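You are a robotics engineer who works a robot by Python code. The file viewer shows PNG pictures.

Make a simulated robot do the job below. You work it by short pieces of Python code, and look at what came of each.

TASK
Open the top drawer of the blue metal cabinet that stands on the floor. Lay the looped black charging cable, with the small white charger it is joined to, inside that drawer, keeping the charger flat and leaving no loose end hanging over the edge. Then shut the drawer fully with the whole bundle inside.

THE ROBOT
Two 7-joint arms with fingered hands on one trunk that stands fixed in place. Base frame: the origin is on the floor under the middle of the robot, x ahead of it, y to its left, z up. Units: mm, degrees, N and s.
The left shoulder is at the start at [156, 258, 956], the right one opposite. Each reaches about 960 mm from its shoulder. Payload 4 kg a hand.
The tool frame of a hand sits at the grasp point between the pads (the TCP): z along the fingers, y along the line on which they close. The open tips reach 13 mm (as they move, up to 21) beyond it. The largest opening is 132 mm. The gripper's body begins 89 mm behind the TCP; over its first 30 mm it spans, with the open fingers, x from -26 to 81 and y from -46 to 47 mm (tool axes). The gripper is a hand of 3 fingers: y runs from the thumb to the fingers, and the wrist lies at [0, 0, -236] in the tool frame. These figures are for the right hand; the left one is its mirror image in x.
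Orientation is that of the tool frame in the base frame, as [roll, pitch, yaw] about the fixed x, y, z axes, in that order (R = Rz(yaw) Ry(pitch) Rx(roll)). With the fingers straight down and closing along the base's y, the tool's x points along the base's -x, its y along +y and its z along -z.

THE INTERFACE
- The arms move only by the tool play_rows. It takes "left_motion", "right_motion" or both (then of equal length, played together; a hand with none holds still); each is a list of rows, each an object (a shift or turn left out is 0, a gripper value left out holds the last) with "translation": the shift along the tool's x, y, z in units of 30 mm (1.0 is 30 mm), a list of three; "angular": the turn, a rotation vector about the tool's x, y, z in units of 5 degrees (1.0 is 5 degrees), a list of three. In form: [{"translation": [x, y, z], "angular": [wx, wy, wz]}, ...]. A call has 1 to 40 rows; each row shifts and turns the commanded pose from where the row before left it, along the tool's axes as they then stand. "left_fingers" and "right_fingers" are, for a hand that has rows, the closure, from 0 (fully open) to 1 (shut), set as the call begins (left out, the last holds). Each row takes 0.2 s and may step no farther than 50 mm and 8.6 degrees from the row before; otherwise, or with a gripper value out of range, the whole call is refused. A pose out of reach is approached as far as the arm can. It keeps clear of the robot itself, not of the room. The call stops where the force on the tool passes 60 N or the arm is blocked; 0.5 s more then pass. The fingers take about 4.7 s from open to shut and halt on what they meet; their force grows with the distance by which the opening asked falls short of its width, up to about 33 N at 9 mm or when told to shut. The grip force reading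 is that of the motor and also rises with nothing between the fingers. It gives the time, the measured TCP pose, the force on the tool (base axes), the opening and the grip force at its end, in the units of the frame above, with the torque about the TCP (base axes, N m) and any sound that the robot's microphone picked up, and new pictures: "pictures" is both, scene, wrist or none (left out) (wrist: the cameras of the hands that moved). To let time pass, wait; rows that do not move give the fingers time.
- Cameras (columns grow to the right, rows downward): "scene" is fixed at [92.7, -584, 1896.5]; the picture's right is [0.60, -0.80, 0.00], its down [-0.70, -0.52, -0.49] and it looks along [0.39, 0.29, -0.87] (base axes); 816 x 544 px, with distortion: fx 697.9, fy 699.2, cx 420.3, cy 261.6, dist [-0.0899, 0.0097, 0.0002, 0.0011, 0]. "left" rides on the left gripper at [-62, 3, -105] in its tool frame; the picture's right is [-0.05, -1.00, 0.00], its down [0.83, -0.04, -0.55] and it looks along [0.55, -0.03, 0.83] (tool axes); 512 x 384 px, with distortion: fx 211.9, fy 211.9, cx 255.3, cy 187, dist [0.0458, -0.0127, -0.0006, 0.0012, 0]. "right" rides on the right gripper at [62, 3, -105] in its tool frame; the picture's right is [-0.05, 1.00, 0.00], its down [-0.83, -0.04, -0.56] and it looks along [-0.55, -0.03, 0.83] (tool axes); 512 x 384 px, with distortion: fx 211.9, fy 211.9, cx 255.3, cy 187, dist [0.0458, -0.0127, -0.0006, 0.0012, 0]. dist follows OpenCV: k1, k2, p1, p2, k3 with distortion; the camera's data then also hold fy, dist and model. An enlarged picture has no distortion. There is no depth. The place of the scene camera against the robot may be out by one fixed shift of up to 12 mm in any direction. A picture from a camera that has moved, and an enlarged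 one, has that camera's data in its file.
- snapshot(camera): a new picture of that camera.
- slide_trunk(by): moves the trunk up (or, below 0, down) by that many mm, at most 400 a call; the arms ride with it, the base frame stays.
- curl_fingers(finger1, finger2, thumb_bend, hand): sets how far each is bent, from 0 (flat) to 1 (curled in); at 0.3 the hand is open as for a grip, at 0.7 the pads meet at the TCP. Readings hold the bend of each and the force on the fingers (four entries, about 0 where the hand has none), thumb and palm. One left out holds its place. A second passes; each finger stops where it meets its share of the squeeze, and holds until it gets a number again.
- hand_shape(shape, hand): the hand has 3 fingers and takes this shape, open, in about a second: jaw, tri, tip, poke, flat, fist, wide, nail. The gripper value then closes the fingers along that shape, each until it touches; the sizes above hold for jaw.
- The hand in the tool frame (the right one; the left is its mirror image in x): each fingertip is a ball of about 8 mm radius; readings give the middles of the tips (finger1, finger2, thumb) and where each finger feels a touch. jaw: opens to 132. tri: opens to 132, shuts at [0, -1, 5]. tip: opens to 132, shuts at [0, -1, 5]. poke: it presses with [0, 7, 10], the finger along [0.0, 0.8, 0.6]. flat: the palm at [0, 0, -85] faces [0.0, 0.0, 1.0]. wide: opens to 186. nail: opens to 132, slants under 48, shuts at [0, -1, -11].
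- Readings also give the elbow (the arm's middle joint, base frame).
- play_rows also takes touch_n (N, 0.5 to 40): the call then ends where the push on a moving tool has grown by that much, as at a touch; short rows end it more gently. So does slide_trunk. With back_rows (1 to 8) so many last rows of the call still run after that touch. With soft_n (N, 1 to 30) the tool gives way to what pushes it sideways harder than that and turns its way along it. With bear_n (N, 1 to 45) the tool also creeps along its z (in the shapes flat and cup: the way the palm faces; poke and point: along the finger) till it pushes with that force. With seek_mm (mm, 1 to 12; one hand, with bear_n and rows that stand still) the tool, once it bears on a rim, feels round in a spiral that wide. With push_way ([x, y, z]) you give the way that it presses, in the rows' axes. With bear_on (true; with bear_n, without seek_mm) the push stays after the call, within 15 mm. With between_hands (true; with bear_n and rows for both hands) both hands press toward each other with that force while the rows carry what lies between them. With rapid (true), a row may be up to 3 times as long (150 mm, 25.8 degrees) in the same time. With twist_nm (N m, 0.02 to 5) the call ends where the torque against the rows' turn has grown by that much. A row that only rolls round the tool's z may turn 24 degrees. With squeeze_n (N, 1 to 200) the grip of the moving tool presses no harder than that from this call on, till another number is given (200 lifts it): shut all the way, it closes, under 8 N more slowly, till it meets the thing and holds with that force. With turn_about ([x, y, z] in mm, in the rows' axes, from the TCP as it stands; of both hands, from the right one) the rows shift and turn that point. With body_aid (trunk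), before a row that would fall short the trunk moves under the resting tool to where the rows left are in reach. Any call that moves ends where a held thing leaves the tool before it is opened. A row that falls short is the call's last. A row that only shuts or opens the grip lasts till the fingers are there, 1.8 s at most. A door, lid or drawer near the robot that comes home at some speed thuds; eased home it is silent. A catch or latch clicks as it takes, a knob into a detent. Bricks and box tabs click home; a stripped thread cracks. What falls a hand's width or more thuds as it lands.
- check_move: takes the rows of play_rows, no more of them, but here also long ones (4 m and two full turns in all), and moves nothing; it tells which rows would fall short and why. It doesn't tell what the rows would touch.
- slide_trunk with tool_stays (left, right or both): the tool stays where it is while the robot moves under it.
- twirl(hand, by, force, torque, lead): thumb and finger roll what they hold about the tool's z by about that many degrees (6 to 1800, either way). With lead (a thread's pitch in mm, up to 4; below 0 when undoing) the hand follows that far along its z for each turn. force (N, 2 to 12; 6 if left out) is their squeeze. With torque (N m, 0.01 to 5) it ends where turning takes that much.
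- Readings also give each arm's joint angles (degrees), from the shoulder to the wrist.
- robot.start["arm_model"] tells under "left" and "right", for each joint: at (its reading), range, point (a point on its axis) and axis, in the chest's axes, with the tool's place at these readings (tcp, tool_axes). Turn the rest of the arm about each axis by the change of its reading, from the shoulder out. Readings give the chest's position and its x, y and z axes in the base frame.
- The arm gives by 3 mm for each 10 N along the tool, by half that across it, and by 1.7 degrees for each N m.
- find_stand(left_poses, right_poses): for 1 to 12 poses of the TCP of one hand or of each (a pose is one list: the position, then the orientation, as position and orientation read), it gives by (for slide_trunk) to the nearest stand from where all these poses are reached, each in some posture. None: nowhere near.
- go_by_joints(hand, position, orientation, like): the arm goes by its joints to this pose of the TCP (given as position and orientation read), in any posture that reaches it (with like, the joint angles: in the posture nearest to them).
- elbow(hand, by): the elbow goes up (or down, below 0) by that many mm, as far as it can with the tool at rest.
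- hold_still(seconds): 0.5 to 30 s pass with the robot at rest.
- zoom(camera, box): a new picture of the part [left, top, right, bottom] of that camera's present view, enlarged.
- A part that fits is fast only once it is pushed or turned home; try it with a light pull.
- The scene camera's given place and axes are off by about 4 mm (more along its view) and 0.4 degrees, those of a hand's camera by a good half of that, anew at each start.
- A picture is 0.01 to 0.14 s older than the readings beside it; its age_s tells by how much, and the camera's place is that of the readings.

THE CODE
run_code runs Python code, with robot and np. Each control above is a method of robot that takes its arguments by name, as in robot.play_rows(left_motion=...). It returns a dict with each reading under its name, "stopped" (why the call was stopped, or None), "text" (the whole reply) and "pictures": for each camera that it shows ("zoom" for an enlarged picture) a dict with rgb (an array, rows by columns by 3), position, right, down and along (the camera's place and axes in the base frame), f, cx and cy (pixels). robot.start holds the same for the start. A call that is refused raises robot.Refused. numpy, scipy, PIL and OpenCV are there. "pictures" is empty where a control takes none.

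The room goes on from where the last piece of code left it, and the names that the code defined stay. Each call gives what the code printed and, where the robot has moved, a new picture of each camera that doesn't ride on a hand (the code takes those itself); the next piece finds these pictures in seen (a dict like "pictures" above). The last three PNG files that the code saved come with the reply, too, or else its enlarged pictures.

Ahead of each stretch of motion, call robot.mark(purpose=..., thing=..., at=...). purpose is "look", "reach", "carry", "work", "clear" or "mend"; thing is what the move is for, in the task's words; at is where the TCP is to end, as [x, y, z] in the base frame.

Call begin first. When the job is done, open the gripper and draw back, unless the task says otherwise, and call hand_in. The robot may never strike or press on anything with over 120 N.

Request:
begin()

```text
The code runs in /workdir/runs/start0.
clock: 0.0
left_position: [566.2, 361.9, 819.9]
left_orientation: [179.9, -0.1, -180.0]
left_ft_force: [0.5, -0.1, 0.1]
left_torque: [-0.02, -0.03, 0.0]
left_finger_gap: 132.0
left_gripper_force: 0.0
left_shape: jaw
left_bend: [0.3, 0.3, 0.3]
left_finger forces: [0.0, 0.0, 0.0, 0.0, 0.0, 0.0]
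left_fingertips: [[-12.3, 74.6, 4.4], [12.2, 73.9, 5.2], [0.1, -74.4, 3.9]]
left_joint angles: [8.3, 120.7, 17.1, 107.2, -63.0, 78.4, -66.1]
left_elbow: [240.1, 545.7, 1122.7]
right_position: [321.3, -451.4, 802.4]
right_orientation: [-180.0, -0.1, 179.9]
right_ft_force: [-0.6, 0.7, 0.4]
right_torque: [0.04, -0.03, 0.0]
right_finger_gap: 131.7
right_gripper_force: 0.0
right_shape: jaw
right_bend: [0.3, 0.3, 0.3]
right_finger forces: [0.0, 0.1, 0.0, 0.1, 0.0, 0.0]
right_fingertips: [[12.7, 74.0, 5.1], [-12.1, 73.9, 4.3], [0.8, -74.9, 3.8]]
right_joint angles: [-37.9, 53.1, 90.5, 136.9, -85.0, 115.4, 101.0]
right_elbow: [-6.5, -546.5, 879.6]
trunk travel left (down, up): [-34.0, 427.0]
chest position: [125.3, 1.2, 973.3]
chest axes: [[0.8931, -0.0001, -0.4498], [0.0002, 1.0, 0.0002], [0.4498, -0.0003, 0.8931]]
at 0 s; pictures: scene
```

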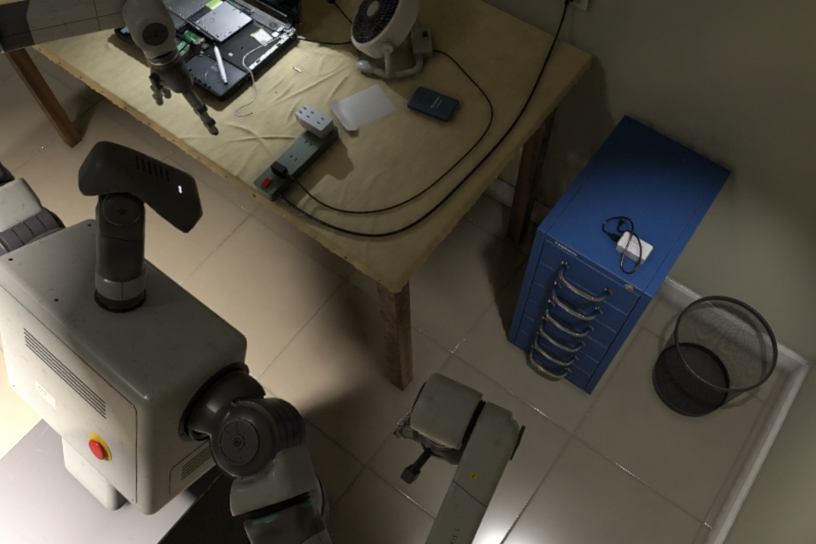

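```python
import cv2, json
from PIL import Image
print(robot.start.keys())
print(robot.start['arm_model'])
p=robot.start['pictures']['scene']
print({k:v for k,v in p.items() if k!='rgb'})
z1=robot.zoom(camera='scene', box=[490,100,790,400])
z2=robot.zoom(camera='scene', box=[580,195,680,295])
z3=robot.zoom(camera='scene', box=[520,230,660,340])
for z in (z1,z2,z3):
    q=z['pictures']['zoom']; print(q['rgb'].shape,{k:v for k,v in q.items() if k!='rgb'})
```

```text
dict_keys(['stopped', 'text', 'clock', 'left_position', 'left_orientation', 'left_ft_force', 'left_torque', 'left_finger_gap', 'left_gripper_force', 'left_shape', 'left_bend', 'left_finger forces', 'left_fingertips', 'left_joint angles', 'left_elbow', 'right_position', 'right_orientation', 'right_ft_force', 'right_torque', 'right_finger_gap', 'right_gripper_force', 'right_shape', 'right_bend', 'right_finger forces', 'right_fingertips', 'right_joint angles', 'right_elbow', 'trunk travel left (down, up)', 'chest position', 'chest axes', 'pictures', 'arm_model'])
{'left': {'at': [8.34, 120.65, 17.11, 107.15, -63.01, 78.45, -66.09], 'range': [[-66.0, 170.0], [-23.0, 147.0], [-147.0, 147.0], [2.0, 144.0], [-164.0, 164.0], [-115.0, 115.0], [-172.0, 172.0]], 'point': [[35.4, 184.8, -0.6], [35.4, 258.4, -0.6], [27.7, 346.0, 50.8], [38.1, 545.9, 183.0], [150.2, 523.1, 228.9], [351.8, 363.0, 274.4], [376.8, 362.9, 225.4]], 'axis': [[-0.0001, -1.0, 0.0002], [0.9887, -0.0001, 0.1496], [0.0762, -0.8604, -0.5039], [0.414, 0.4871, -0.769], [-0.8892, 0.3971, -0.2272], [0.3614, 0.9142, 0.1834], [-0.4529, 0.0002, 0.8915]], 'slides': [False, False, False, False, False, False, False], 'tcp': [458.9, 362.9, 63.7], 'tool_axes': [[-0.8915, -0.0001, -0.4529], [0.0001, 1.0, -0.0002], [0.4529, -0.0002, -0.8915]]}, 'right': {'at': [-37.88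, 53.06, 90.48, 136.88, -84.99, 115.43, 100.97], 'range': [[-66.0, 170.0], [-23.0, 147.0], [-147.0, 147.0], [2.0, 144.0], [-164.0, 164.0], [-115.0, 115.0], [-172.0, 172.0]], 'point': [[35.4, -184.4, -0.5], [35.4, -258.0, -0.5], [-2.0, -339.4, -49.0], [-74.1, -548.4, -142.0], [0.2, -558.9, -44.2], [140.2, -451.2, 148.6], [165.1, -451.3, 99.5]], 'axis': [[-0.0001, -1.0, 0.0002], [-0.7921, 0.0002, 0.6104], [-0.3669, -0.7993, -0.4759], [-0.7962, 0.0053, 0.605], [0.5966, 0.1726, 0.7837], [-0.1694, 0.9817, -0.0872], [0.4522, -0.0012, -0.8919]], 'slides': [False, False, False, False, False, False, False], 'tcp': [247.1, -451.5, -62.2], 'tool_axes': [[-0.8919, -0.0003, -0.4522], [0.0003, 1.0, -0.0012], [0.4522, -0.0012, -0.8919]]}}
{'position': array([  92.7, -584. , 1896.5]), 'right': array([ 0.5963, -0.8027,  0.    ]), 'down': array([-0.7017, -0.5213, -0.4856]), 'along': array([ 0.3898,  0.2896, -0.8742]), 'f': 697.9, 'cx': 420.3, 'cy': 261.6, 'fy': 699.2, 'dist': array([-0.0899,  0.0097,  0.0002,  0.0011,  0.    ]), 'model': 'radial', 'age_s': 0.041}
(542, 816, 3) {'position': array([  92.7, -584. , 1896.5]), 'right': array([ 0.5963, -0.8027,  0.    ]), 'down': array([-0.7017, -0.5213, -0.4856]), 'along': array([ 0.3898,  0.2896, -0.8742]), 'f': 1226.7, 'cx': 22.5, 'cy': 292.1, 'age_s': 0.041}
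(542, 816, 3) {'position': array([  92.7, -584. , 1896.5]), 'right': array([ 0.5963, -0.8027,  0.    ]), 'down': array([-0.7017, -0.5213, -0.4856]), 'along': array([ 0.3898,  0.2896, -0.8742]), 'f': 3743.2, 'cx': -727.2, 'cy': 361.1, 'age_s': 0.041}
(542, 816, 3) {'position': array([  92.7, -584. , 1896.5]), 'right': array([ 0.5963, -0.8027,  0.    ]), 'down': array([-0.7017, -0.5213, -0.4856]), 'along': array([ 0.3898,  0.2896, -0.8742]), 'f': 3407.3, 'cx': -427.1, 'cy': 155.7, 'age_s': 0.041}
at 0 s; pictures: 002_zoom.png, 003_zoom.png, 004_zoom.png
```

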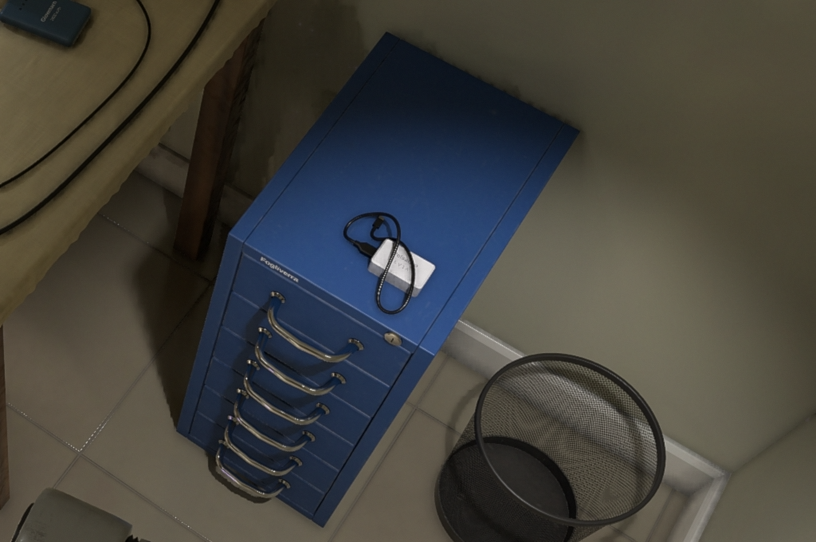

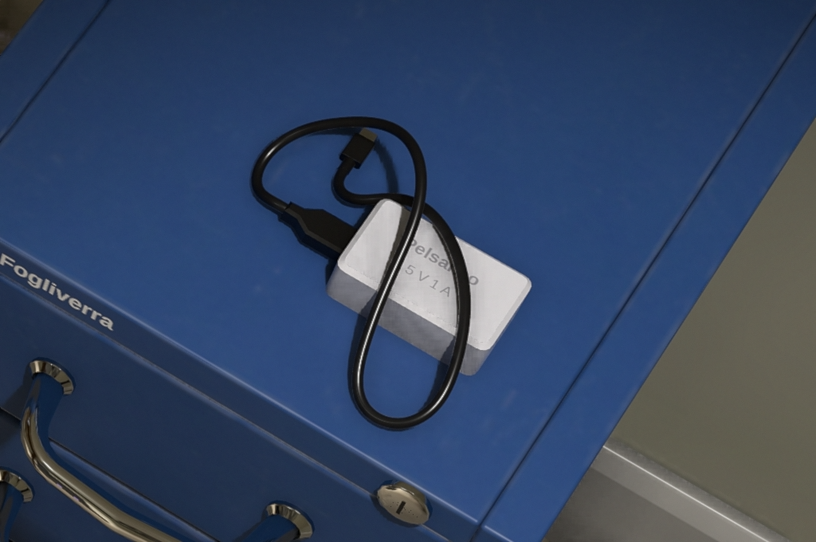

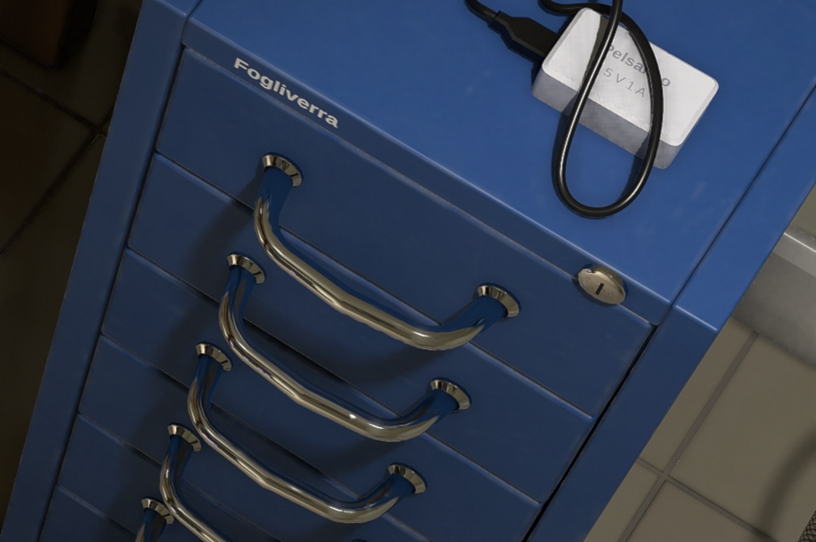

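```python
from scipy.spatial.transform import Rotation as Rot
def ray(q,u,v):
    if 'dist' in q:
        K=np.array([[q['f'],0,q['cx']],[0,q.get('fy',q['f']),q['cy']],[0,0,1]])
        x,y=cv2.undistortPoints(np.array([[[u,v]]],float),K,np.array(q['dist'],float))[0,0]
    else:
        x=(u-q['cx'])/q['f']; y=(v-q['cy'])/q['f']
    d=x*np.array(q['right'])+y*np.array(q['down'])+np.array(q['along'])
    return np.array(q['position'],float), d/np.linalg.norm(d)
def onz(q,u,v,z):
    o,d=ray(q,u,v); return o+d*(z-o[2])/d[2]
def onplane(q,u,v,p0,n):
    o,d=ray(q,u,v); return o+d*np.dot(p0-o,n)/np.dot(d,n)
def proj(q,P):
    P=np.atleast_2d(P).astype(float)-np.array(q['position'])
    X=np.stack([P@np.array(q['right']),P@np.array(q['down']),P@np.array(q['along'])],1)
    K=np.array([[q['f'],0,q['cx']],[0,q.get('fy',q['f']),q['cy']],[0,0,1]])
    return cv2.projectPoints(X,np.zeros(3),np.zeros(3),K,np.array(q.get('dist',np.zeros(5)),float))[0][:,0]
Z1,Z2,Z3=[z['pictures']['zoom'] for z in (z1,z2,z3)]
a=onz(Z1,177,431,0); b=onz(Z1,324,527,0); print(a,b,np.linalg.norm(a-b))
for h in (560,580,600,620,640,660,680,700):
    c=[onz(Z1,*p,h) for p in [(228,234),(435,355),(579,130),(388,32)]]
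    print(h,np.round(c)[:,:2].tolist(),np.linalg.norm(c[0]-c[1]),np.linalg.norm(c[2]-c[1]))
s=robot.snapshot(camera='right'); R0=s['pictures']['right']
Image.fromarray(R0['rgb']).resize((1024,768)).save('r0.png')
print({k:v for k,v in R0.items() if k!='rgb'})
```

```text
[ 879.41477013 -319.73744513    0.        ] [ 880.940947   -598.73004178    0.        ] 278.9967709533474
560 [[914.0, -302.0], [917.0, -594.0], [1335.0, -593.0], [1334.0, -305.0]] 292.83960433057086 418.4555436327425
580 [[901.0, -306.0], [904.0, -594.0], [1317.0, -593.0], [1315.0, -309.0]] 288.45741795824665 412.1935826356196
600 [[889.0, -310.0], [892.0, -594.0], [1298.0, -593.0], [1297.0, -313.0]] 284.0752315859224 405.9316216384967
620 [[877.0, -314.0], [880.0, -594.0], [1279.0, -593.0], [1278.0, -318.0]] 279.69304521359805 399.66966064137347
640 [[865.0, -319.0], [867.0, -594.0], [1261.0, -593.0], [1260.0, -322.0]] 275.3108588412737 393.40769964425056
660 [[852.0, -323.0], [855.0, -594.0], [1242.0, -593.0], [1241.0, -326.0]] 270.92867246894946 387.14573864712753
680 [[840.0, -327.0], [843.0, -594.0], [1224.0, -593.0], [1222.0, -330.0]] 266.54648609662513 380.88377765000473
700 [[828.0, -331.0], [830.0, -593.0], [1205.0, -592.0], [1204.0, -334.0]] 262.1642997243009 374.6218166528818
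{'position': array([ 258.5, -450.6,  908.2]), 'right': array([ 0.0512,  0.9987, -0.0017]), 'down': array([ 0.8315, -0.0416,  0.5539]), 'along': array([ 0.5531, -0.0298, -0.8326]), 'f': 211.9, 'cx': 255.3, 'cy': 187.0, 'fy': 211.9, 'dist': array([ 0.0458, -0.0127, -0.0006,  0.0012,  0.    ]), 'model': 'radial', 'age_s': 0.019}
at 0 s; pictures: r0.png
```

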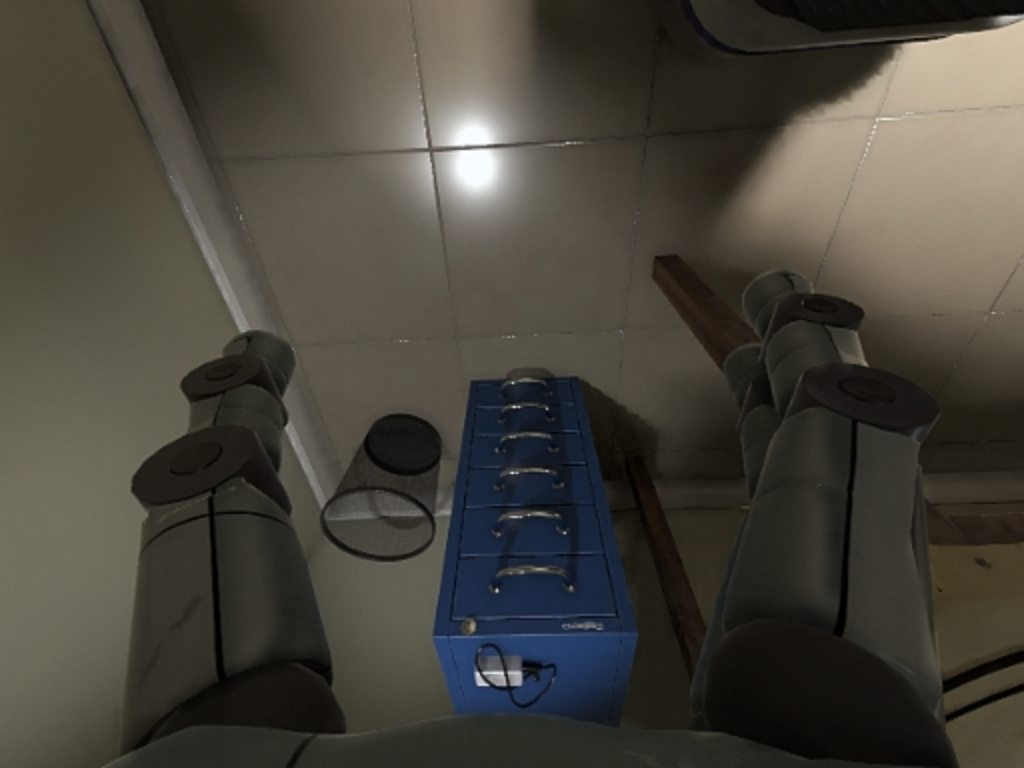

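```python
z4=robot.zoom(camera='right', box=[205,270,330,360]); Z4=z4['pictures']['zoom']
print(Z4['rgb'].shape,{k:v for k,v in Z4.items() if k!='rgb'})
def save(q,name,scale=1,gain=1.0,gamma=1.0):
    im=(255*np.clip((q['rgb']/255.*gain),0,1)**gamma).astype(np.uint8)
    im=Image.fromarray(im)
    if scale!=1: im=im.resize((int(im.width*scale),int(im.height*scale)),Image.LANCZOS)
    im.save(name)
save(Z4,'z4.png',2,1.2,0.7)
```

```text
(384, 512, 3) {'position': array([ 258.5, -450.6,  908.2]), 'right': array([ 0.0512,  0.9987, -0.0017]), 'down': array([ 0.8315, -0.0416,  0.5539]), 'along': array([ 0.5531, -0.0298, -0.8326]), 'f': 876.6, 'cx': 206.7, 'cy': -327.5, 'age_s': 0.019}
at 0 s; pictures: z4.png
```

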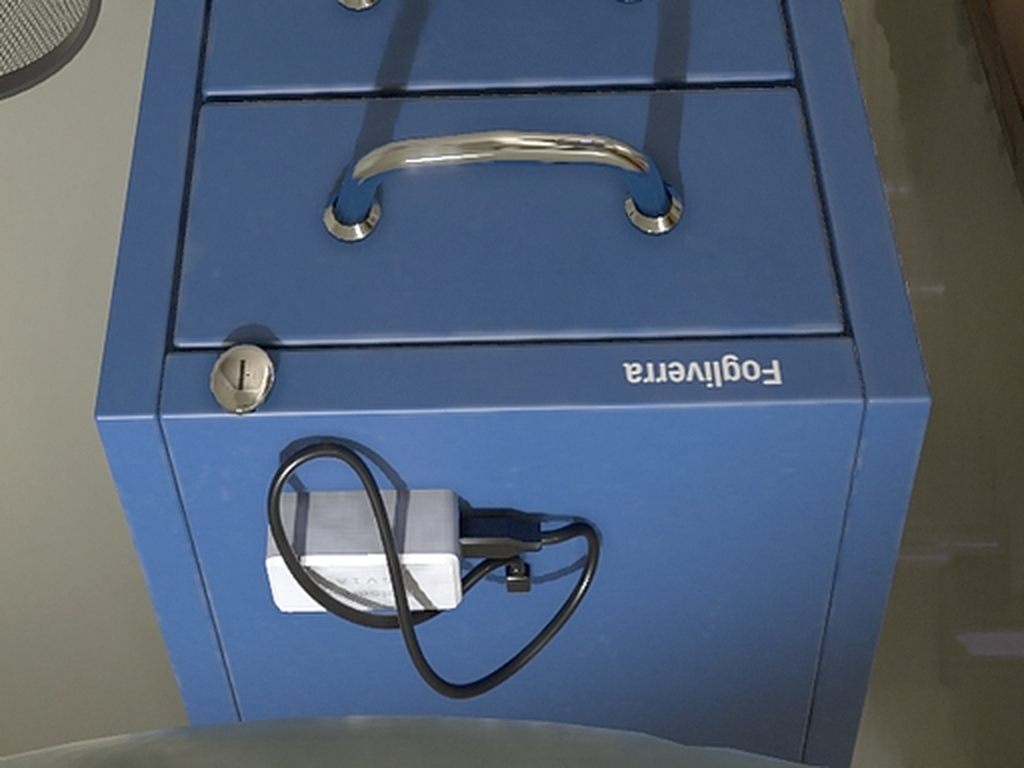

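```python
def tri(*obs):
    A=np.zeros((3,3));b=np.zeros(3);rs=[]
    for q,u,v in obs:
        o,d=ray(q,u,v);M=np.eye(3)-np.outer(d,d);A+=M;b+=M@o;rs.append((o,M))
    P=np.linalg.solve(A,b)
    return np.round(P,1),[round(float(np.linalg.norm(M@(P-o))),1) for o,M in rs]
pts={
'TL':((Z1,228,234),(Z4,931/2,398/2)),
'TR':((Z3,718,331),(Z4,95/2,417/2)),
'lock':((Z3,600,289),(Z4,241/2,375/2)),
'footL':((Z3,281,170),(Z4,655/2,212/2)),
'footR':((Z3,497,302),(Z4,352/2,217/2)),
'dr TL':((Z3,184,46),(Z4,848/2,335/2)),
'dr TR':((Z3,657,326),(Z4,170/2,349/2)),
'dr BL':((Z3,155,152),(Z4,798/2,84/2)),
'dr BR':((Z3,595,419),(Z4,200/2,99/2)),
'handle mid':((Z3,342,300),(Z4,503/2,146/2)),
'ch top front L':((Z2,337,265),(Z4,458/2,556/2)),
'ch top front R':((Z2,487,352),(Z4,265/2,559/2)),
'ch top back R':((Z2,534,281),(Z4,275/2,612/2)),
'ch top back L':((Z2,383,196),(Z4,461/2,607/2)),
'ch bot front L':((Z2,326,293),(Z4,457/2,490/2)),
'usb c tip':((Z2,368,133),(Z4,519/2,590/2)),
'usb a end':((Z2,289,209),(Z4,541/2,541/2)),
'loop front':((Z2,395,424),(Z4,325/2,449/2)),
}
for k,v in pts.items(): print(k,*tri(*v))
z5=robot.zoom(camera='right', box=[232,318,284,357]); Z5=z5['pictures']['zoom']
save(Z5,'z5.png',2,1.2,0.7)
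z6=robot.zoom(camera='scene', box=[595,210,660,278]); Z6=z6['pictures']['zoom']
save(Z6,'z6.png',1.5,1.2,0.7)
```

```text
TL [ 878.2 -312.6  617.7] [1.3, 1.3]
TR [ 883.2 -592.6  614.7] [1.5, 1.5]
lock [ 876.8 -543.1  605.3] [1.6, 1.6]
footL [ 876.3 -397.1  552.5] [2.0, 2.0]
footR [ 877.4 -507.5  550.3] [2.1, 2.1]
dr TL [ 879.1 -336.1  596.3] [1.9, 1.9]
dr TR [ 883.6 -570.2  592.5] [2.0, 2.0]
dr BL [ 878.7 -336.9  501.7] [2.7, 2.7]
dr BR [ 882.9 -569.2  497.4] [1.8, 1.8]
handle mid [ 838.3 -451.6  548.5] [2.4, 2.4]
ch top front L [ 936.6 -472.6  637.4] [2.1, 2.1]
ch top front R [ 937.1 -538.5  637. ] [1.5, 1.5]
ch top back R [ 975.2 -538.5  638.5] [1.4, 1.4]
ch top back L [ 974.6 -472.5  638.4] [1.6, 1.6]
ch bot front L [ 936.7 -473.1  616.7] [2.6, 2.6]
usb c tip [1010.5 -451.6  619.8] [1.6, 1.6]
usb a end [ 955.9 -443.7  625.7] [2.1, 2.1]
loop front [ 901.3 -520.   617.4] [5.8, 5.8]
at 0 s; pictures: z5.png, z6.png
```

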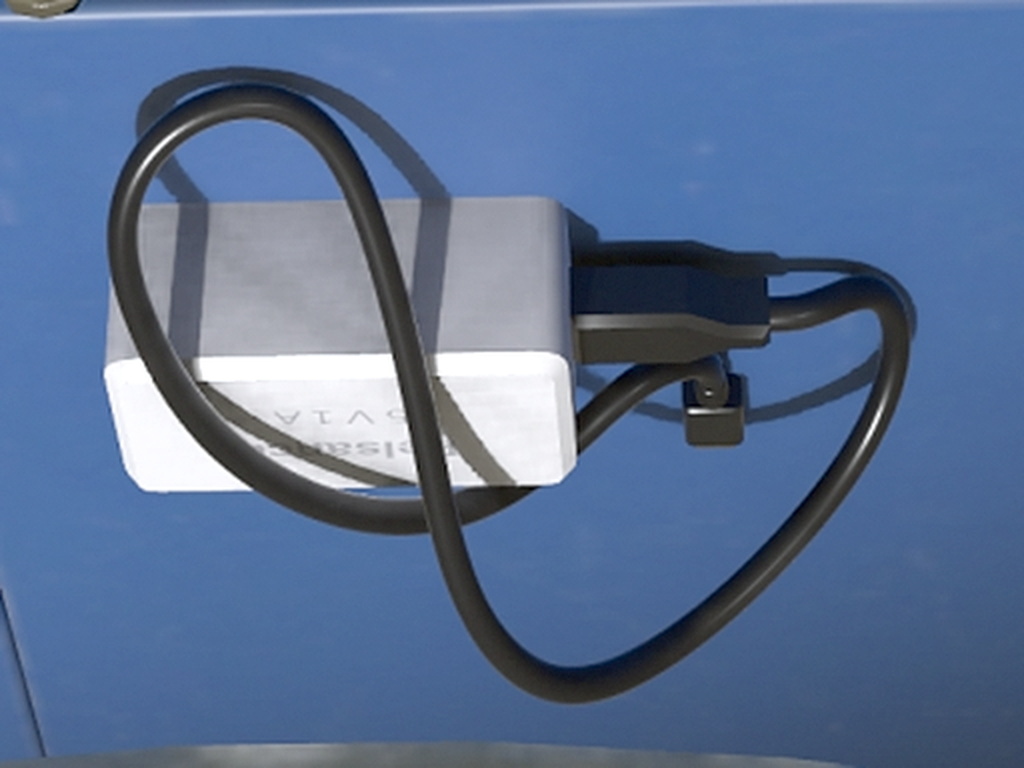

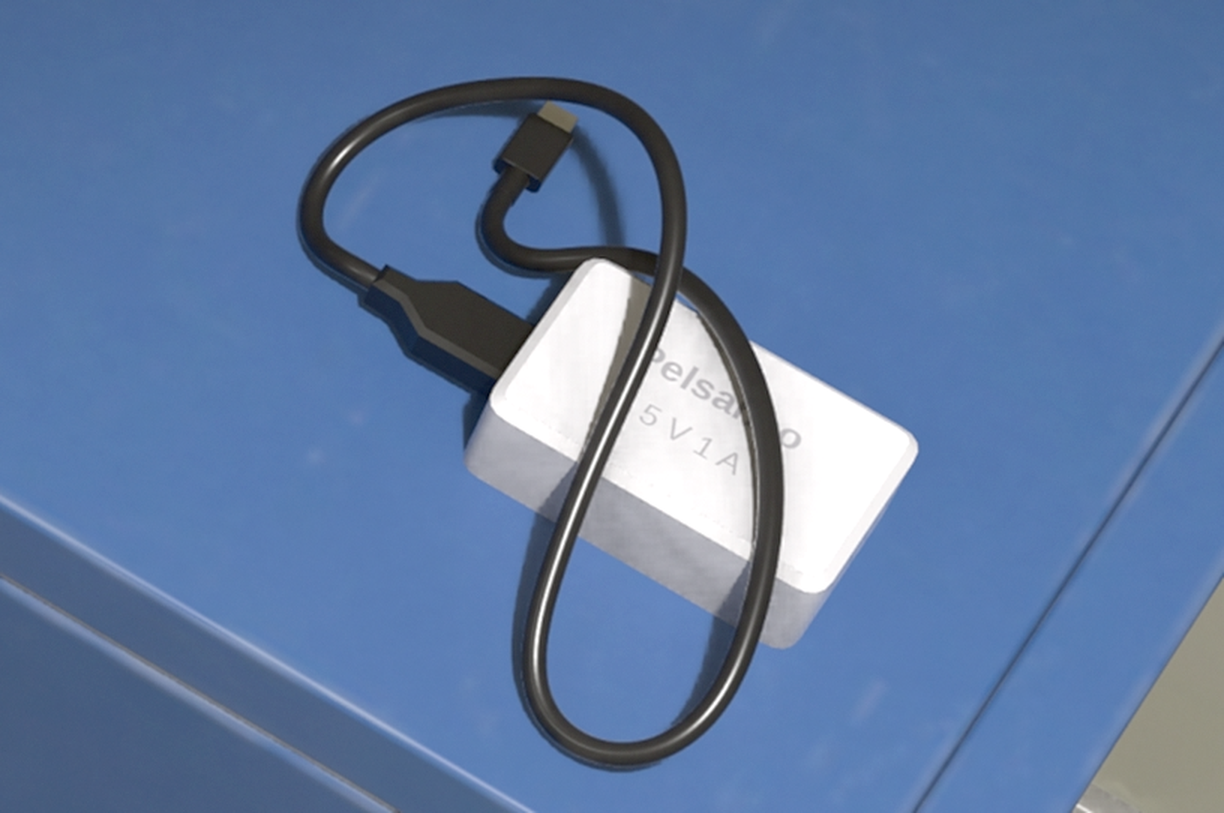

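```python
def Rm(rpy): return Rot.from_euler('xyz',rpy,degrees=True).as_matrix()
def rpy(R): return Rot.from_matrix(R).as_euler('xyz',degrees=True)
def Rax(ax,deg): 
    ax=np.array(ax,float); return Rot.from_rotvec(ax/np.linalg.norm(ax)*np.radians(deg)).as_matrix()
RD=np.diag([-1.,1,-1])
def fs(p,R):
    r=robot.find_stand(right_poses=[list(map(float,p))+list(map(float,rpy(R)))])
    return r
r=fs([956,-505,630],RD); print(r)
for t in (10,20,25,30,35,40,50):
    for yaw in (0,-90,90):
        R=Rax([0,1,0],-t)@Rax([0,0,1],yaw)@RD
        print(t,yaw,np.round(R[:,2],2),fs([956,-510,632],R)['text'][:200])
```

```text
{'stopped': None, 'text': 'by: None', 'by': None, 'pictures': {}}
10 0 [ 0.17  0.   -0.98] by: None
10 -90 [ 0.17  0.   -0.98] by: None
10 90 [ 0.17  0.   -0.98] by: None
20 0 [ 0.34  0.   -0.94] by: None
20 -90 [ 0.34  0.   -0.94] by: None
20 90 [ 0.34  0.   -0.94] by: None
25 0 [ 0.42  0.   -0.91] by: None
25 -90 [ 0.42  0.   -0.91] by: None
25 90 [ 0.42  0.   -0.91] by: None
30 0 [ 0.5   0.   -0.87] by: None
30 -90 [ 0.5   0.   -0.87] by: None
30 90 [ 0.5   0.   -0.87] by: None
35 0 [ 0.57  0.   -0.82] by: None
35 -90 [ 0.57  0.   -0.82] by: None
35 90 [ 0.57  0.   -0.82] by: None
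40 0 [ 0.64  0.   -0.77] by: None
40 -90 [ 0.64  0.   -0.77] by: None
40 90 [ 0.64  0.   -0.77] by: None
50 0 [ 0.77  0.   -0.64] by: None
50 -90 [ 0.77  0.   -0.64] by: None
50 90 [ 0.77  0.   -0.64] by: None
at 0 s; pictures: scene
```

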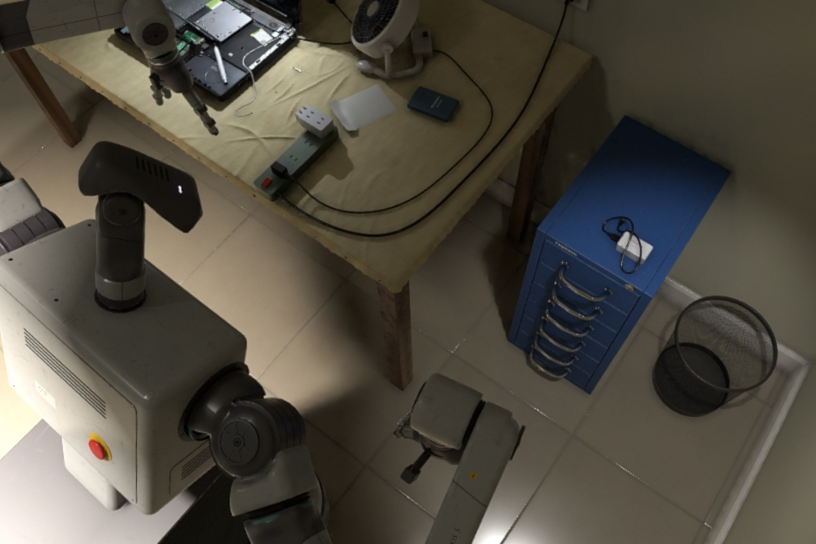

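```python
S=robot.start
cur={'p':np.array(S['right_position'],float),'R':Rm(S['right_orientation'])}
def row(p0,R0,p1,R1):
    return {'translation':(R0.T@(np.array(p1,float)-p0)/30).tolist(),'angular':(np.degrees(Rot.from_matrix(R0.T@R1).as_rotvec())/5).tolist()}
def chk(p,R):
    return robot.check_move(right_motion=[row(cur['p'],cur['R'],p,R)])
for t in (0,20,30,40,45,50,60,70):
    R=Rax([0,1,0],-t)@RD
    print(t,chk([956,-510,632],R)['text'], fs([956,-510,632],R)['text'])
for x in (700,750,800,820,840,860,880,900):
    print(x,fs([x,-510,632],RD)['text'],chk([x,-510,632],RD)['text'])
```

```text
0 right hand would fall short: row 1 (row 1: joint 2 at its end (1 is at the shoulder); short by 139.0 mm and 0.0 degrees; no clear posture reaches the last pose from here; with body_aid the robot looks for a place from which the rows are in reach)
right fingertips at the last pose, as now bent (base frame): [[942.0, -435.0, 630.0], [966.0, -435.0, 630.0], [955.0, -584.0, 631.0]] by: None
20 right hand would fall short: row 1 (row 1: joint 1, 2 at its end (1 is at the shoulder); short by 67.0 mm and 1.0 degrees; no clear posture reaches the last pose from here; with body_aid the robot looks for a place from which the rows are in reach)
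right fingertips at the last pose, as now bent (base frame): [[945.0, -435.0, 626.0], [967.0, -435.0, 634.0], [956.0, -584.0, 631.0]] by: None
30 right hand would fall short: row 1 (row 1: joint 1, 2 at its end (1 is at the shoulder); short by 29.0 mm and 1.0 degrees; no clear posture reaches the last pose from here; it does with the tool turned by [-18.0, -21.0, -11.0] degrees about the base axes; with body_aid the robot looks for a place from which the rows are in reach)
right fingertips at the last pose, as now bent (base frame): [[947.0, -435.0, 625.0], [967.0, -435.0, 637.0], [957.0, -584.0, 632.0]] by: None
40 every row is in reach
right fingertips at the last pose, as now bent (base frame): [[948.0, -435.0, 624.0], [967.0, -435.0, 639.0], [957.0, -584.0, 632.0]] by: None
45 every row is in reach
right fingertips at the last pose, as now bent (base frame): [[950.0, -435.0, 623.0], [966.0, -435.0, 640.0], [958.0, -584.0, 632.0]] by: None
50 every row is in reach
right fingertips at the last pose, as now bent (base frame): [[951.0, -435.0, 623.0], [966.0, -435.0, 641.0], [958.0, -584.0, 633.0]] by: None
60 right hand would fall short: row 1 (row 1: joint 1 at its end (1 is at the shoulder); short by 39.0 mm and 4.0 degrees; another posture of the arm reaches the last pose; with body_aid the robot looks for a place from which the rows are in reach)
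right fingertips at the last pose, as now bent (base frame): [[953.0, -435.0, 622.0], [965.0, -435.0, 643.0], [958.0, -584.0, 633.0]] by: 0.0
70 every row is in reach
right fingertips at the last pose, as now bent (base frame): [[955.0, -435.0, 622.0], [963.0, -435.0, 645.0], [959.0, -584.0, 634.0]] by: 0.0
700 by: 0.0 every row is in reach
right fingertips at the last pose, as now bent (base frame): [[686.0, -436.0, 630.0], [710.0, -436.0, 630.0], [699.0, -585.0, 631.0]]
750 by: 0.0 every row is in reach
right fingertips at the last pose, as now bent (base frame): [[736.0, -436.0, 630.0], [760.0, -436.0, 630.0], [749.0, -585.0, 631.0]]
800 by: None every row is in reach
right fingertips at the last pose, as now bent (base frame): [[786.0, -436.0, 630.0], [810.0, -436.0, 630.0], [799.0, -585.0, 631.0]]
820 by: None right hand would fall short: row 1 (row 1: joint 1, 2 at its end (1 is at the shoulder); short by 4.0 mm and 0.0 degrees; another posture of the arm reaches the last pose; with body_aid the robot looks for a place from which the rows are in reach)
right fingertips at the last pose, as now bent (base frame): [[806.0, -435.0, 630.0], [830.0, -435.0, 630.0], [819.0, -584.0, 631.0]]
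840 by: None right hand would fall short: row 1 (row 1: joint 1, 2 at its end (1 is at the shoulder); short by 23.0 mm and 0.0 degrees; no clear posture reaches the last pose from here; it does with the tool turned by [0.0, -30.0, 0.0] degrees about the base axes; with body_aid the robot looks for a place from which the rows are in reach)
right fingertips at the last pose, as now bent (base frame): [[826.0, -435.0, 630.0], [850.0, -435.0, 630.0], [839.0, -584.0, 631.0]]
860 by: None right hand would fall short: row 1 (row 1: joint 1, 2 at its end (1 is at the shoulder); short by 43.0 mm and 0.0 degrees; no clear posture reaches the last pose from here; it does with the tool turned by [0.0, -30.0, 0.0] degrees about the base axes; with body_aid the robot looks for a place from which the rows are in reach)
right fingertips at the last pose, as now bent (base frame): [[846.0, -435.0, 630.0], [870.0, -435.0, 630.0], [859.0, -584.0, 631.0]]
880 by: None right hand would fall short: row 1 (row 1: joint 1, 2 at its end (1 is at the shoulder); short by 62.0 mm and 0.0 degrees; no clear posture reaches the last pose from here; it does with the tool turned by [0.0, -30.0, 0.0] degrees about the base axes; with body_aid the robot looks for a place from which the rows are in reach)
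right fingertips at the last pose, as now bent (base frame): [[866.0, -435.0, 630.0], [890.0, -435.0, 630.0], [879.0, -584.0, 631.0]]
900 by: None right hand would fall short: row 1 (row 1: joint 1, 2 at its end (1 is at the shoulder); short by 83.0 mm and 0.0 degrees; no clear posture reaches the last pose from here; with body_aid the robot looks for a place from which the rows are in reach)
right fingertips at the last pose, as now bent (base frame): [[886.0, -435.0, 630.0], [910.0, -435.0, 630.0], [899.0, -584.0, 631.0]]
at 0 s; pictures: scene
```

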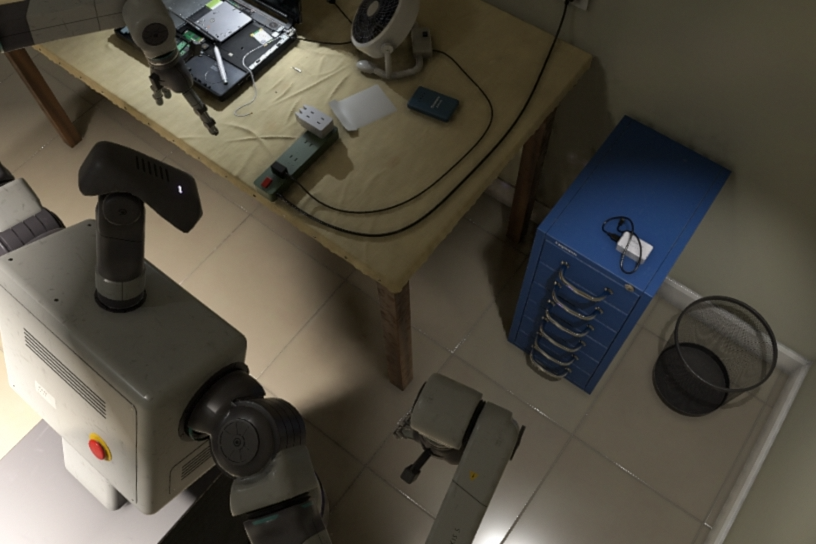

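```python
sh=np.array([156.7,-256.8,956.9])
for el in (0,-20,-40,-60,20,40):
    d=np.array([np.cos(np.radians(el))*np.cos(np.radians(-18)),np.cos(np.radians(el))*np.sin(np.radians(-18)),np.sin(np.radians(el))])
    R=Rax([0,0,1],-18)@Rax([0,1,0],-(90+el-25))@RD
    out=[]
    for L in (660,680,690,700,710,720,730,740,760,780):
        w=sh+L*d; p=w+236*R[:,2]
        out.append((L,fs(p,R)['by']))
    print(el,out)
```

```text
0 [(660, 0.0), (680, 0.0), (690, None), (700, None), (710, None), (720, None), (730, None), (740, None), (760, None), (780, None)]
-20 [(660, 0.0), (680, 0.0), (690, None), (700, None), (710, None), (720, None), (730, None), (740, None), (760, None), (780, None)]
-40 [(660, 0.0), (680, 0.0), (690, None), (700, None), (710, None), (720, None), (730, None), (740, None), (760, None), (780, None)]
-60 [(660, 0.0), (680, 0.0), (690, None), (700, None), (710, None), (720, None), (730, None), (740, None), (760, None), (780, None)]
20 [(660, 0.0), (680, 0.0), (690, None), (700, None), (710, None), (720, None), (730, None), (740, None), (760, None), (780, None)]
40 [(660, 100.0), (680, 100.0), (690, 100.0), (700, 100.0), (710, 200.0), (720, 200.0), (730, None), (740, None), (760, None), (780, None)]
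at 0 s; pictures: scene
```

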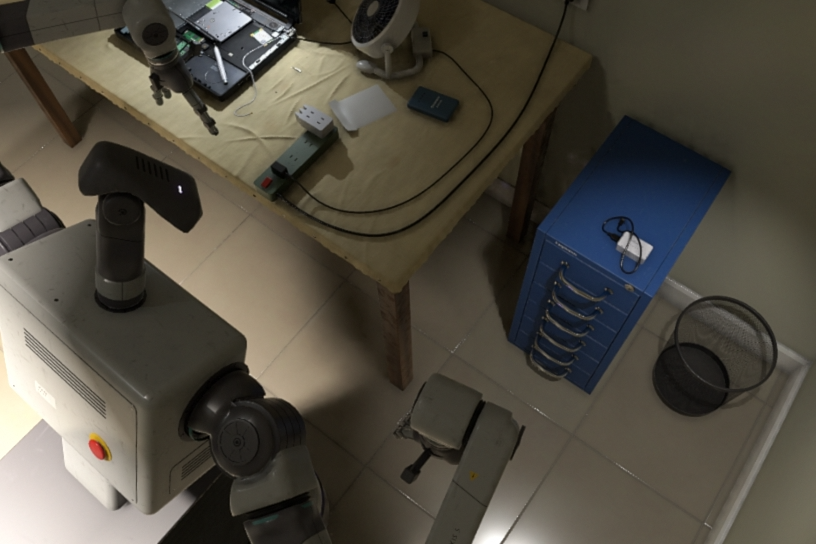

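```python
P0=robot.start['pictures']['scene']
print(onz(P0,402,389,0))
for h in (680,700,720,740,760): print(h,onz(P0,397,291,h),onz(P0,100,88,h),onz(P0,592,57,h))
# cable traces
c6=np.array([(375,277),(340,263),(315,238),(311,205),(325,170),(360,135),(410,108),(470,93),(530,87),(590,94),(635,115),(662,155),(673,205),(670,260),(657,315),(630,380),(600,450),(572,520),(550,585),(537,645),(540,700),(570,740),(620,755),(675,742),(720,700),(750,640),(766,570),(770,500),(763,430),(745,365),(715,310),(680,278),(640,259),(600,253),(560,259),(525,258),(498,243),(494,215),(515,180)])/1.5
c5=np.array([(770,315),(810,310),(850,293),(885,297),(897,335),(885,400),(850,470),(790,545),(720,615),(650,665),(585,686),(530,672),(485,625),(452,560),(433,480),(418,400),(398,310),(372,230),(340,160),(300,115),(245,100),(190,113),(145,155),(124,220),(130,290),(160,360),(205,425),(265,478),(330,508),(400,517),(470,505),(530,478),(580,435),(625,392),(665,368),(700,362),(712,380)])/2
from scipy.interpolate import splprep,splev
def dens(c,n):
    t,u=splprep(c.T,s=0); return np.array(splev(np.linspace(0,1,n),t)).T
A=dens(c6,60);B=dens(c5,400)
ra=[ray(Z6,*p) for p in A]; rb=[ray(Z5,*p) for p in B]
def sd(a,b):
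    n=np.cross(a[1],b[1]); return np.dot(b[0]-a[0],n)/np.linalg.norm(n)
ref=[((492,408),(570,356)),((822,595),(105,365)),((920,442),(140,492)),((597,256),(578,485)),((375,277),(770,315))]
off=[sd(ray(Z6,a[0]/1.5,a[1]/1.5),ray(Z5,b[0]/2,b[1]/2)) for a,b in ref]; print(off)
D=np.array([[abs(sd(a,b)-np.mean(off)) for b in rb] for a in ra])
C=D.copy(); bp=np.zeros(D.shape,int); C[0,3:]+=100
for i in range(1,len(A)):
    for j in range(len(B)):
        lo=max(0,j-16); ks=np.arange(lo,j+1); c=C[i-1,lo:j+1]+0.02*(j-ks-6.7)**2; k=np.argmin(c); C[i,j]=D[i,j]+c[k]; bp[i,j]=ks[k]
j=len(B)-1; js=[j]
for i in range(len(A)-1,0,-1): j=bp[i,j]; js.append(j)
js=js[::-1]
cab=np.array([tri((Z6,*A[i]),(Z5,*B[j]))[0] for i,j in enumerate(js)])
print(cab[::2], np.linalg.norm(np.diff(cab,axis=0),axis=1).sum())
```

```text
[ 576.90269584 -159.63458283    0.        ]
680 [ 555.53076724 -183.56474408  680.        ] [558.83814777 714.75962623 680.        ] [1336.00466631 -177.14832332  680.        ]
700 [ 547.92154789 -190.14814327  700.        ] [551.17455307 693.40722794 700.        ] [1315.56398129 -183.83721238  700.        ]
720 [ 540.31232853 -196.73154247  720.        ] [543.51095837 672.05482965 720.        ] [1295.12329627 -190.52610143  720.        ]
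740 [ 532.70310918 -203.31494166  740.        ] [535.84736367 650.70243135 740.        ] [1274.68261126 -197.21499048  740.        ]
760 [ 525.09388982 -209.89834085  760.        ] [528.18376896 629.35003306 760.        ] [1254.24192624 -203.90387954  760.        ]
[np.float64(-5.257151160274315), np.float64(-3.391241821899272), np.float64(-4.514297810341778), np.float64(-4.914936478505141), np.float64(-2.891121167396001)]
[[ 956.5 -442.3  624.8]
 [ 959.8 -429.5  620.4]
 [ 971.7 -423.9  621.9]
 [ 985.  -425.8  623.6]
 [ 990.1 -433.4  633.3]
 [ 994.2 -443.   641.1]
 [ 995.8 -453.8  648.7]
 [ 992.1 -466.4  656.5]
 [ 981.5 -477.3  660.5]
 [ 970.2 -484.7  659.2]
 [ 958.3 -489.   656.4]
 [ 946.2 -491.2  653.2]
 [ 936.8 -493.1  646. ]
 [ 927.5 -495.1  638.7]
 [ 917.4 -497.8  632.7]
 [ 907.5 -501.5  626.9]
 [ 899.  -508.2  621.7]
 [ 896.9 -519.6  620.4]
 [ 903.2 -529.3  622.5]
 [ 909.  -533.5  633.6]
 [ 921.2 -532.5  636.7]
 [ 932.4 -528.7  640.3]
 [ 942.9 -522.9  644. ]
 [ 953.7 -515.7  645.6]
 [ 964.4 -506.9  645.2]
 [ 974.3 -496.3  642.4]
 [ 980.3 -484.   637.5]
 [ 981.2 -472.4  630.1]
 [ 976.8 -462.3  624.3]
 [ 984.4 -452.3  621.8]] 396.1937802631753
at 0 s; pictures: none, as the robot has not moved
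```

```python
def upd(r,show=True):
    global last
    last=r
    cur['p']=np.array(r['right_position'],float); cur['R']=Rm(r['right_orientation'])
    if show:
        print('stopped:',r['stopped'])
        print('\n'.join(l for l in r['text'].split('\n') if not l.startswith('left')))
    return r
robot.mark(purpose='reach',thing='top drawer handle',at=[838,-452,549])
r=robot.slide_trunk(by=-34,tool_stays='left'); upd(r,False); print(r['text'])
```

```text
clock: 1.3
left_position: [565.7, 361.9, 821.7]
left_orientation: [179.9, 0.0, -180.0]
left_ft_force: [-0.2, -0.4, 0.1]
left_torque: [-0.07, -0.02, -0.02]
left_finger_gap: 132.0
left_gripper_force: 0.1
left_shape: jaw
left_bend: [0.3, 0.3, 0.3]
left_finger forces: [0.0, 0.0, 0.0, 0.0, 0.0, 0.1]
left_fingertips: [[-12.3, 74.6, 4.4], [12.2, 73.9, 5.2], [0.1, -74.4, 3.9]]
left_joint angles: [19.4, 118.4, 18.2, 108.3, -62.0, 85.9, -65.3]
left_elbow: [237.3, 551.7, 1070.3]
right_position: [319.3, -450.9, 770.2]
right_orientation: [180.0, -0.4, 180.0]
right_ft_force: [0.0, 0.8, -0.4]
right_torque: [0.01, 0.0, 0.0]
right_finger_gap: 131.7
right_gripper_force: 0.1
right_shape: jaw
right_bend: [0.3, 0.3, 0.3]
right_finger forces: [0.0, 0.0, 0.1, 0.0, 0.0, 0.0]
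right_fingertips: [[12.7, 74.0, 5.1], [-12.1, 73.9, 4.3], [0.8, -74.9, 3.8]]
right_joint angles: [-38.3, 49.9, 97.2, 138.3, -81.4, 115.5, 99.2]
right_elbow: [-6.3, -539.0, 844.3]
trunk travel left (down, up): [0.0, 461.0]
chest position: [146.1, 0.3, 928.3]
chest axes: [[0.8575, 0.0001, -0.5145], [0.0, 1.0, 0.0002], [0.5145, -0.0002, 0.8575]]
at 1 s; pictures: scene
```

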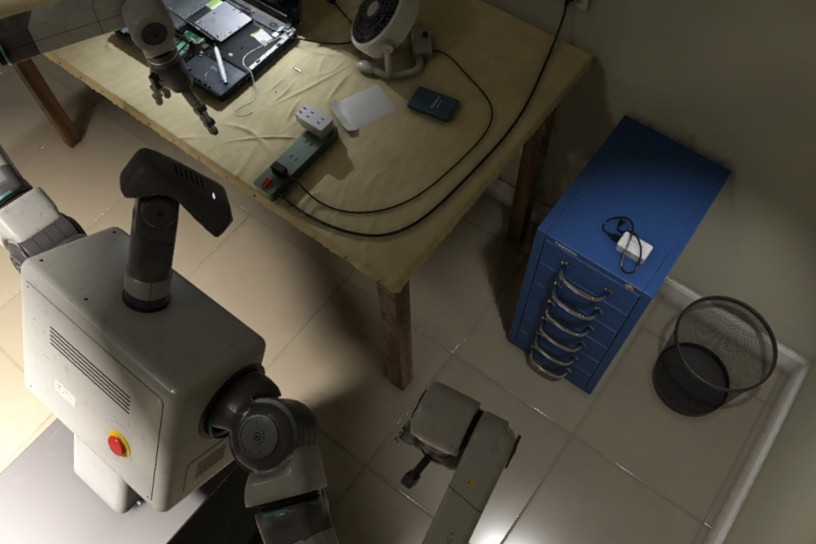

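```python
from scipy.spatial.transform import Slerp, RotationSpline
from scipy.interpolate import CubicSpline, PchipInterpolator
def plan(wps,step=35,astep=7,start=None,ease=True):
    p0,R0=(cur['p'],cur['R']) if start is None else start
    P=np.array([p0]+[w[0] for w in wps],float); Rs=Rot.from_matrix([R0]+[w[1] for w in wps])
    d=[max(np.linalg.norm(P[i+1]-P[i])/step,np.degrees((Rs[i].inv()*Rs[i+1]).magnitude())/astep,1e-3) for i in range(len(wps))]
    T=np.r_[0,np.cumsum(d)]
    f=PchipInterpolator(T,P) ; g=Slerp(T,Rs)
    n=max(1,int(np.ceil(T[-1])))
    w=np.ones(n)
    if ease and n>=3: w=np.r_[0.35,0.7,np.ones(n-2),0.65,0.3]
    ts=np.clip(np.cumsum(w)/w.sum()*T[-1],0,T[-1])
    poses=[(p0,R0)]+[(f(t),g(t).as_matrix()) for t in ts]
    return [row(*poses[i],*poses[i+1]) for i in range(len(ts))]
def Rt(t,yaw,az=0): return Rax([0,0,1],az)@Rax([0,1,0],-t)@Rax([0,0,1],yaw)@RD
H=np.array([838.,-452,549])
for t in (45,55,65):
  for yaw in (90,-90):
    R=Rt(t,yaw); pre=H-70*R[:,2]
    seq=[(cur['p'],cur['R']),(pre,R),(H,R),(H-[270,0,0],R),(pre-[270,0,0],R),(np.array([700,-480,720.]),Rt(40,yaw*1.5)),(np.array([930,-505,690.]),Rt(33,180)),(np.array([954,-505,631.]),Rt(33,180))]
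    rows=[row(*seq[i],*seq[i+1]) for i in range(len(seq)-1)]
    print(t,yaw,robot.check_move(right_motion=rows)['text'])
```

```text
45 90 every row is in reach
right fingertips at the last pose, as now bent (base frame): [[968.0, -580.0, 638.0], [948.0, -580.0, 625.0], [957.0, -431.0, 632.0]]
45 -90 right hand would fall short: row 1, 5, 6, 7 (row 1: joint 7 at its end (1 is at the shoulder); short by 113.0 mm and 22.0 degrees; another posture of the arm reaches the last pose; with body_aid the robot looks for a place from which the rows are in reach)
right fingertips at the last pose, as now bent (base frame): [[968.0, -580.0, 638.0], [948.0, -580.0, 625.0], [957.0, -431.0, 632.0]]
55 90 every row is in reach
right fingertips at the last pose, as now bent (base frame): [[968.0, -580.0, 638.0], [948.0, -580.0, 625.0], [957.0, -431.0, 632.0]]
55 -90 right hand would fall short: row 5, 6, 7 (row 5: joint 5, 7 at its end (1 is at the shoulder); short by 56.0 mm and 12.0 degrees; another posture of the arm reaches the last pose; with body_aid the robot looks for a place from which the rows are in reach)
right fingertips at the last pose, as now bent (base frame): [[968.0, -580.0, 638.0], [948.0, -580.0, 625.0], [957.0, -431.0, 632.0]]
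65 90 right hand would fall short: row 1, 2, 3, 4 (row 1: joint 1, 5 at its end (1 is at the shoulder); short by 29.0 mm and 7.0 degrees; another posture of the arm reaches the last pose; with body_aid the robot looks for a place from which the rows are in reach)
right fingertips at the last pose, as now bent (base frame): [[968.0, -580.0, 638.0], [948.0, -580.0, 625.0], [957.0, -431.0, 632.0]]
65 -90 right hand would fall short: row 5, 6, 7 (row 5: joint 5, 7 at its end (1 is at the shoulder); short by 51.0 mm and 12.0 degrees; another posture of the arm reaches the last pose; with body_aid the robot looks for a place from which the rows are in reach)
right fingertips at the last pose, as now bent (base frame): [[968.0, -580.0, 638.0], [948.0, -580.0, 625.0], [957.0, -431.0, 632.0]]
at 1 s; pictures: scene
```

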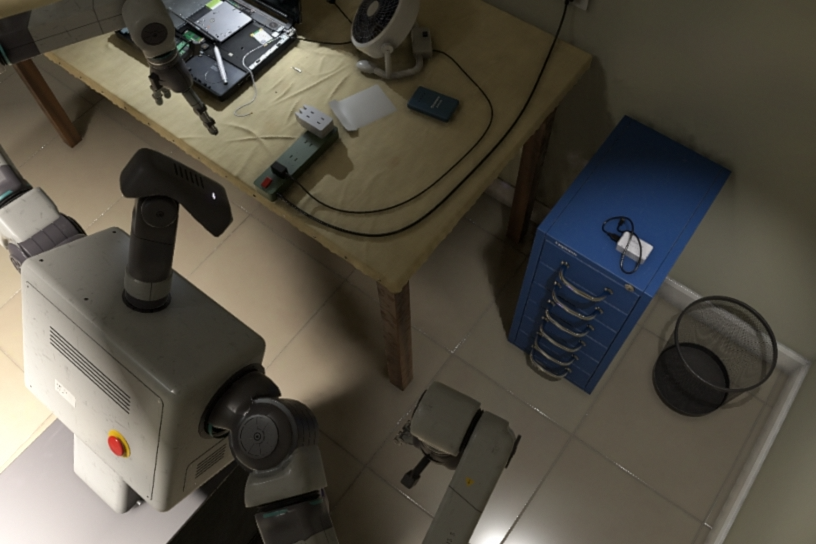

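```python
RH=Rt(52,90); pre=H-70*RH[:,2]
rows=plan([(pre,RH)],step=38,astep=7); print(len(rows))
c=robot.check_move(right_motion=rows); print(c['text'])
assert 'every row' in c['text']
robot.mark(purpose='reach',thing='top drawer handle',at=H.tolist())
r=upd(robot.play_rows(right_motion=rows,right_fingers=0.68,pictures='wrist'))
W1=r['pictures']['right']; save(W1,'w1.png',2,1.2,0.7)
```

```text
17
every row is in reach
right fingertips at the last pose, as now bent (base frame): [[743.0, -465.0, 534.0], [743.0, -441.0, 534.0], [833.0, -453.0, 653.0]]
stopped: None
clock: 5.9
right_position: [783.2, -453.4, 593.9]
right_orientation: [-127.6, 0.2, -89.9]
right_ft_force: [0.0, 0.6, 1.0]
right_torque: [0.0, 0.0, 0.01]
right_finger_gap: 43.0
right_gripper_force: 0.1
right_shape: jaw
right_bend: [0.57, 0.57, 0.57]
right_finger forces: [0.1, 0.0, 0.0, 0.0, 0.1, 0.0]
right_fingertips: [[12.0, 28.2, 5.6], [-11.0, 28.8, 5.2], [0.3, -30.4, 4.0]]
right_joint angles: [-46.0, 103.6, 56.8, 97.0, -131.0, 23.8, 51.4]
right_elbow: [283.0, -581.9, 915.8]
right joints allow a turn about the tool's z of: [130.0, -280.0]
trunk travel left (down, up): [0.0, 461.0]
chest position: [148.0, -0.3, 927.0]
chest axes: [[0.8551, 0.0002, -0.5184], [0.0, 1.0, 0.0003], [0.5184, -0.0002, 0.8551]]
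at 6 s; pictures: scene, w1.png
```

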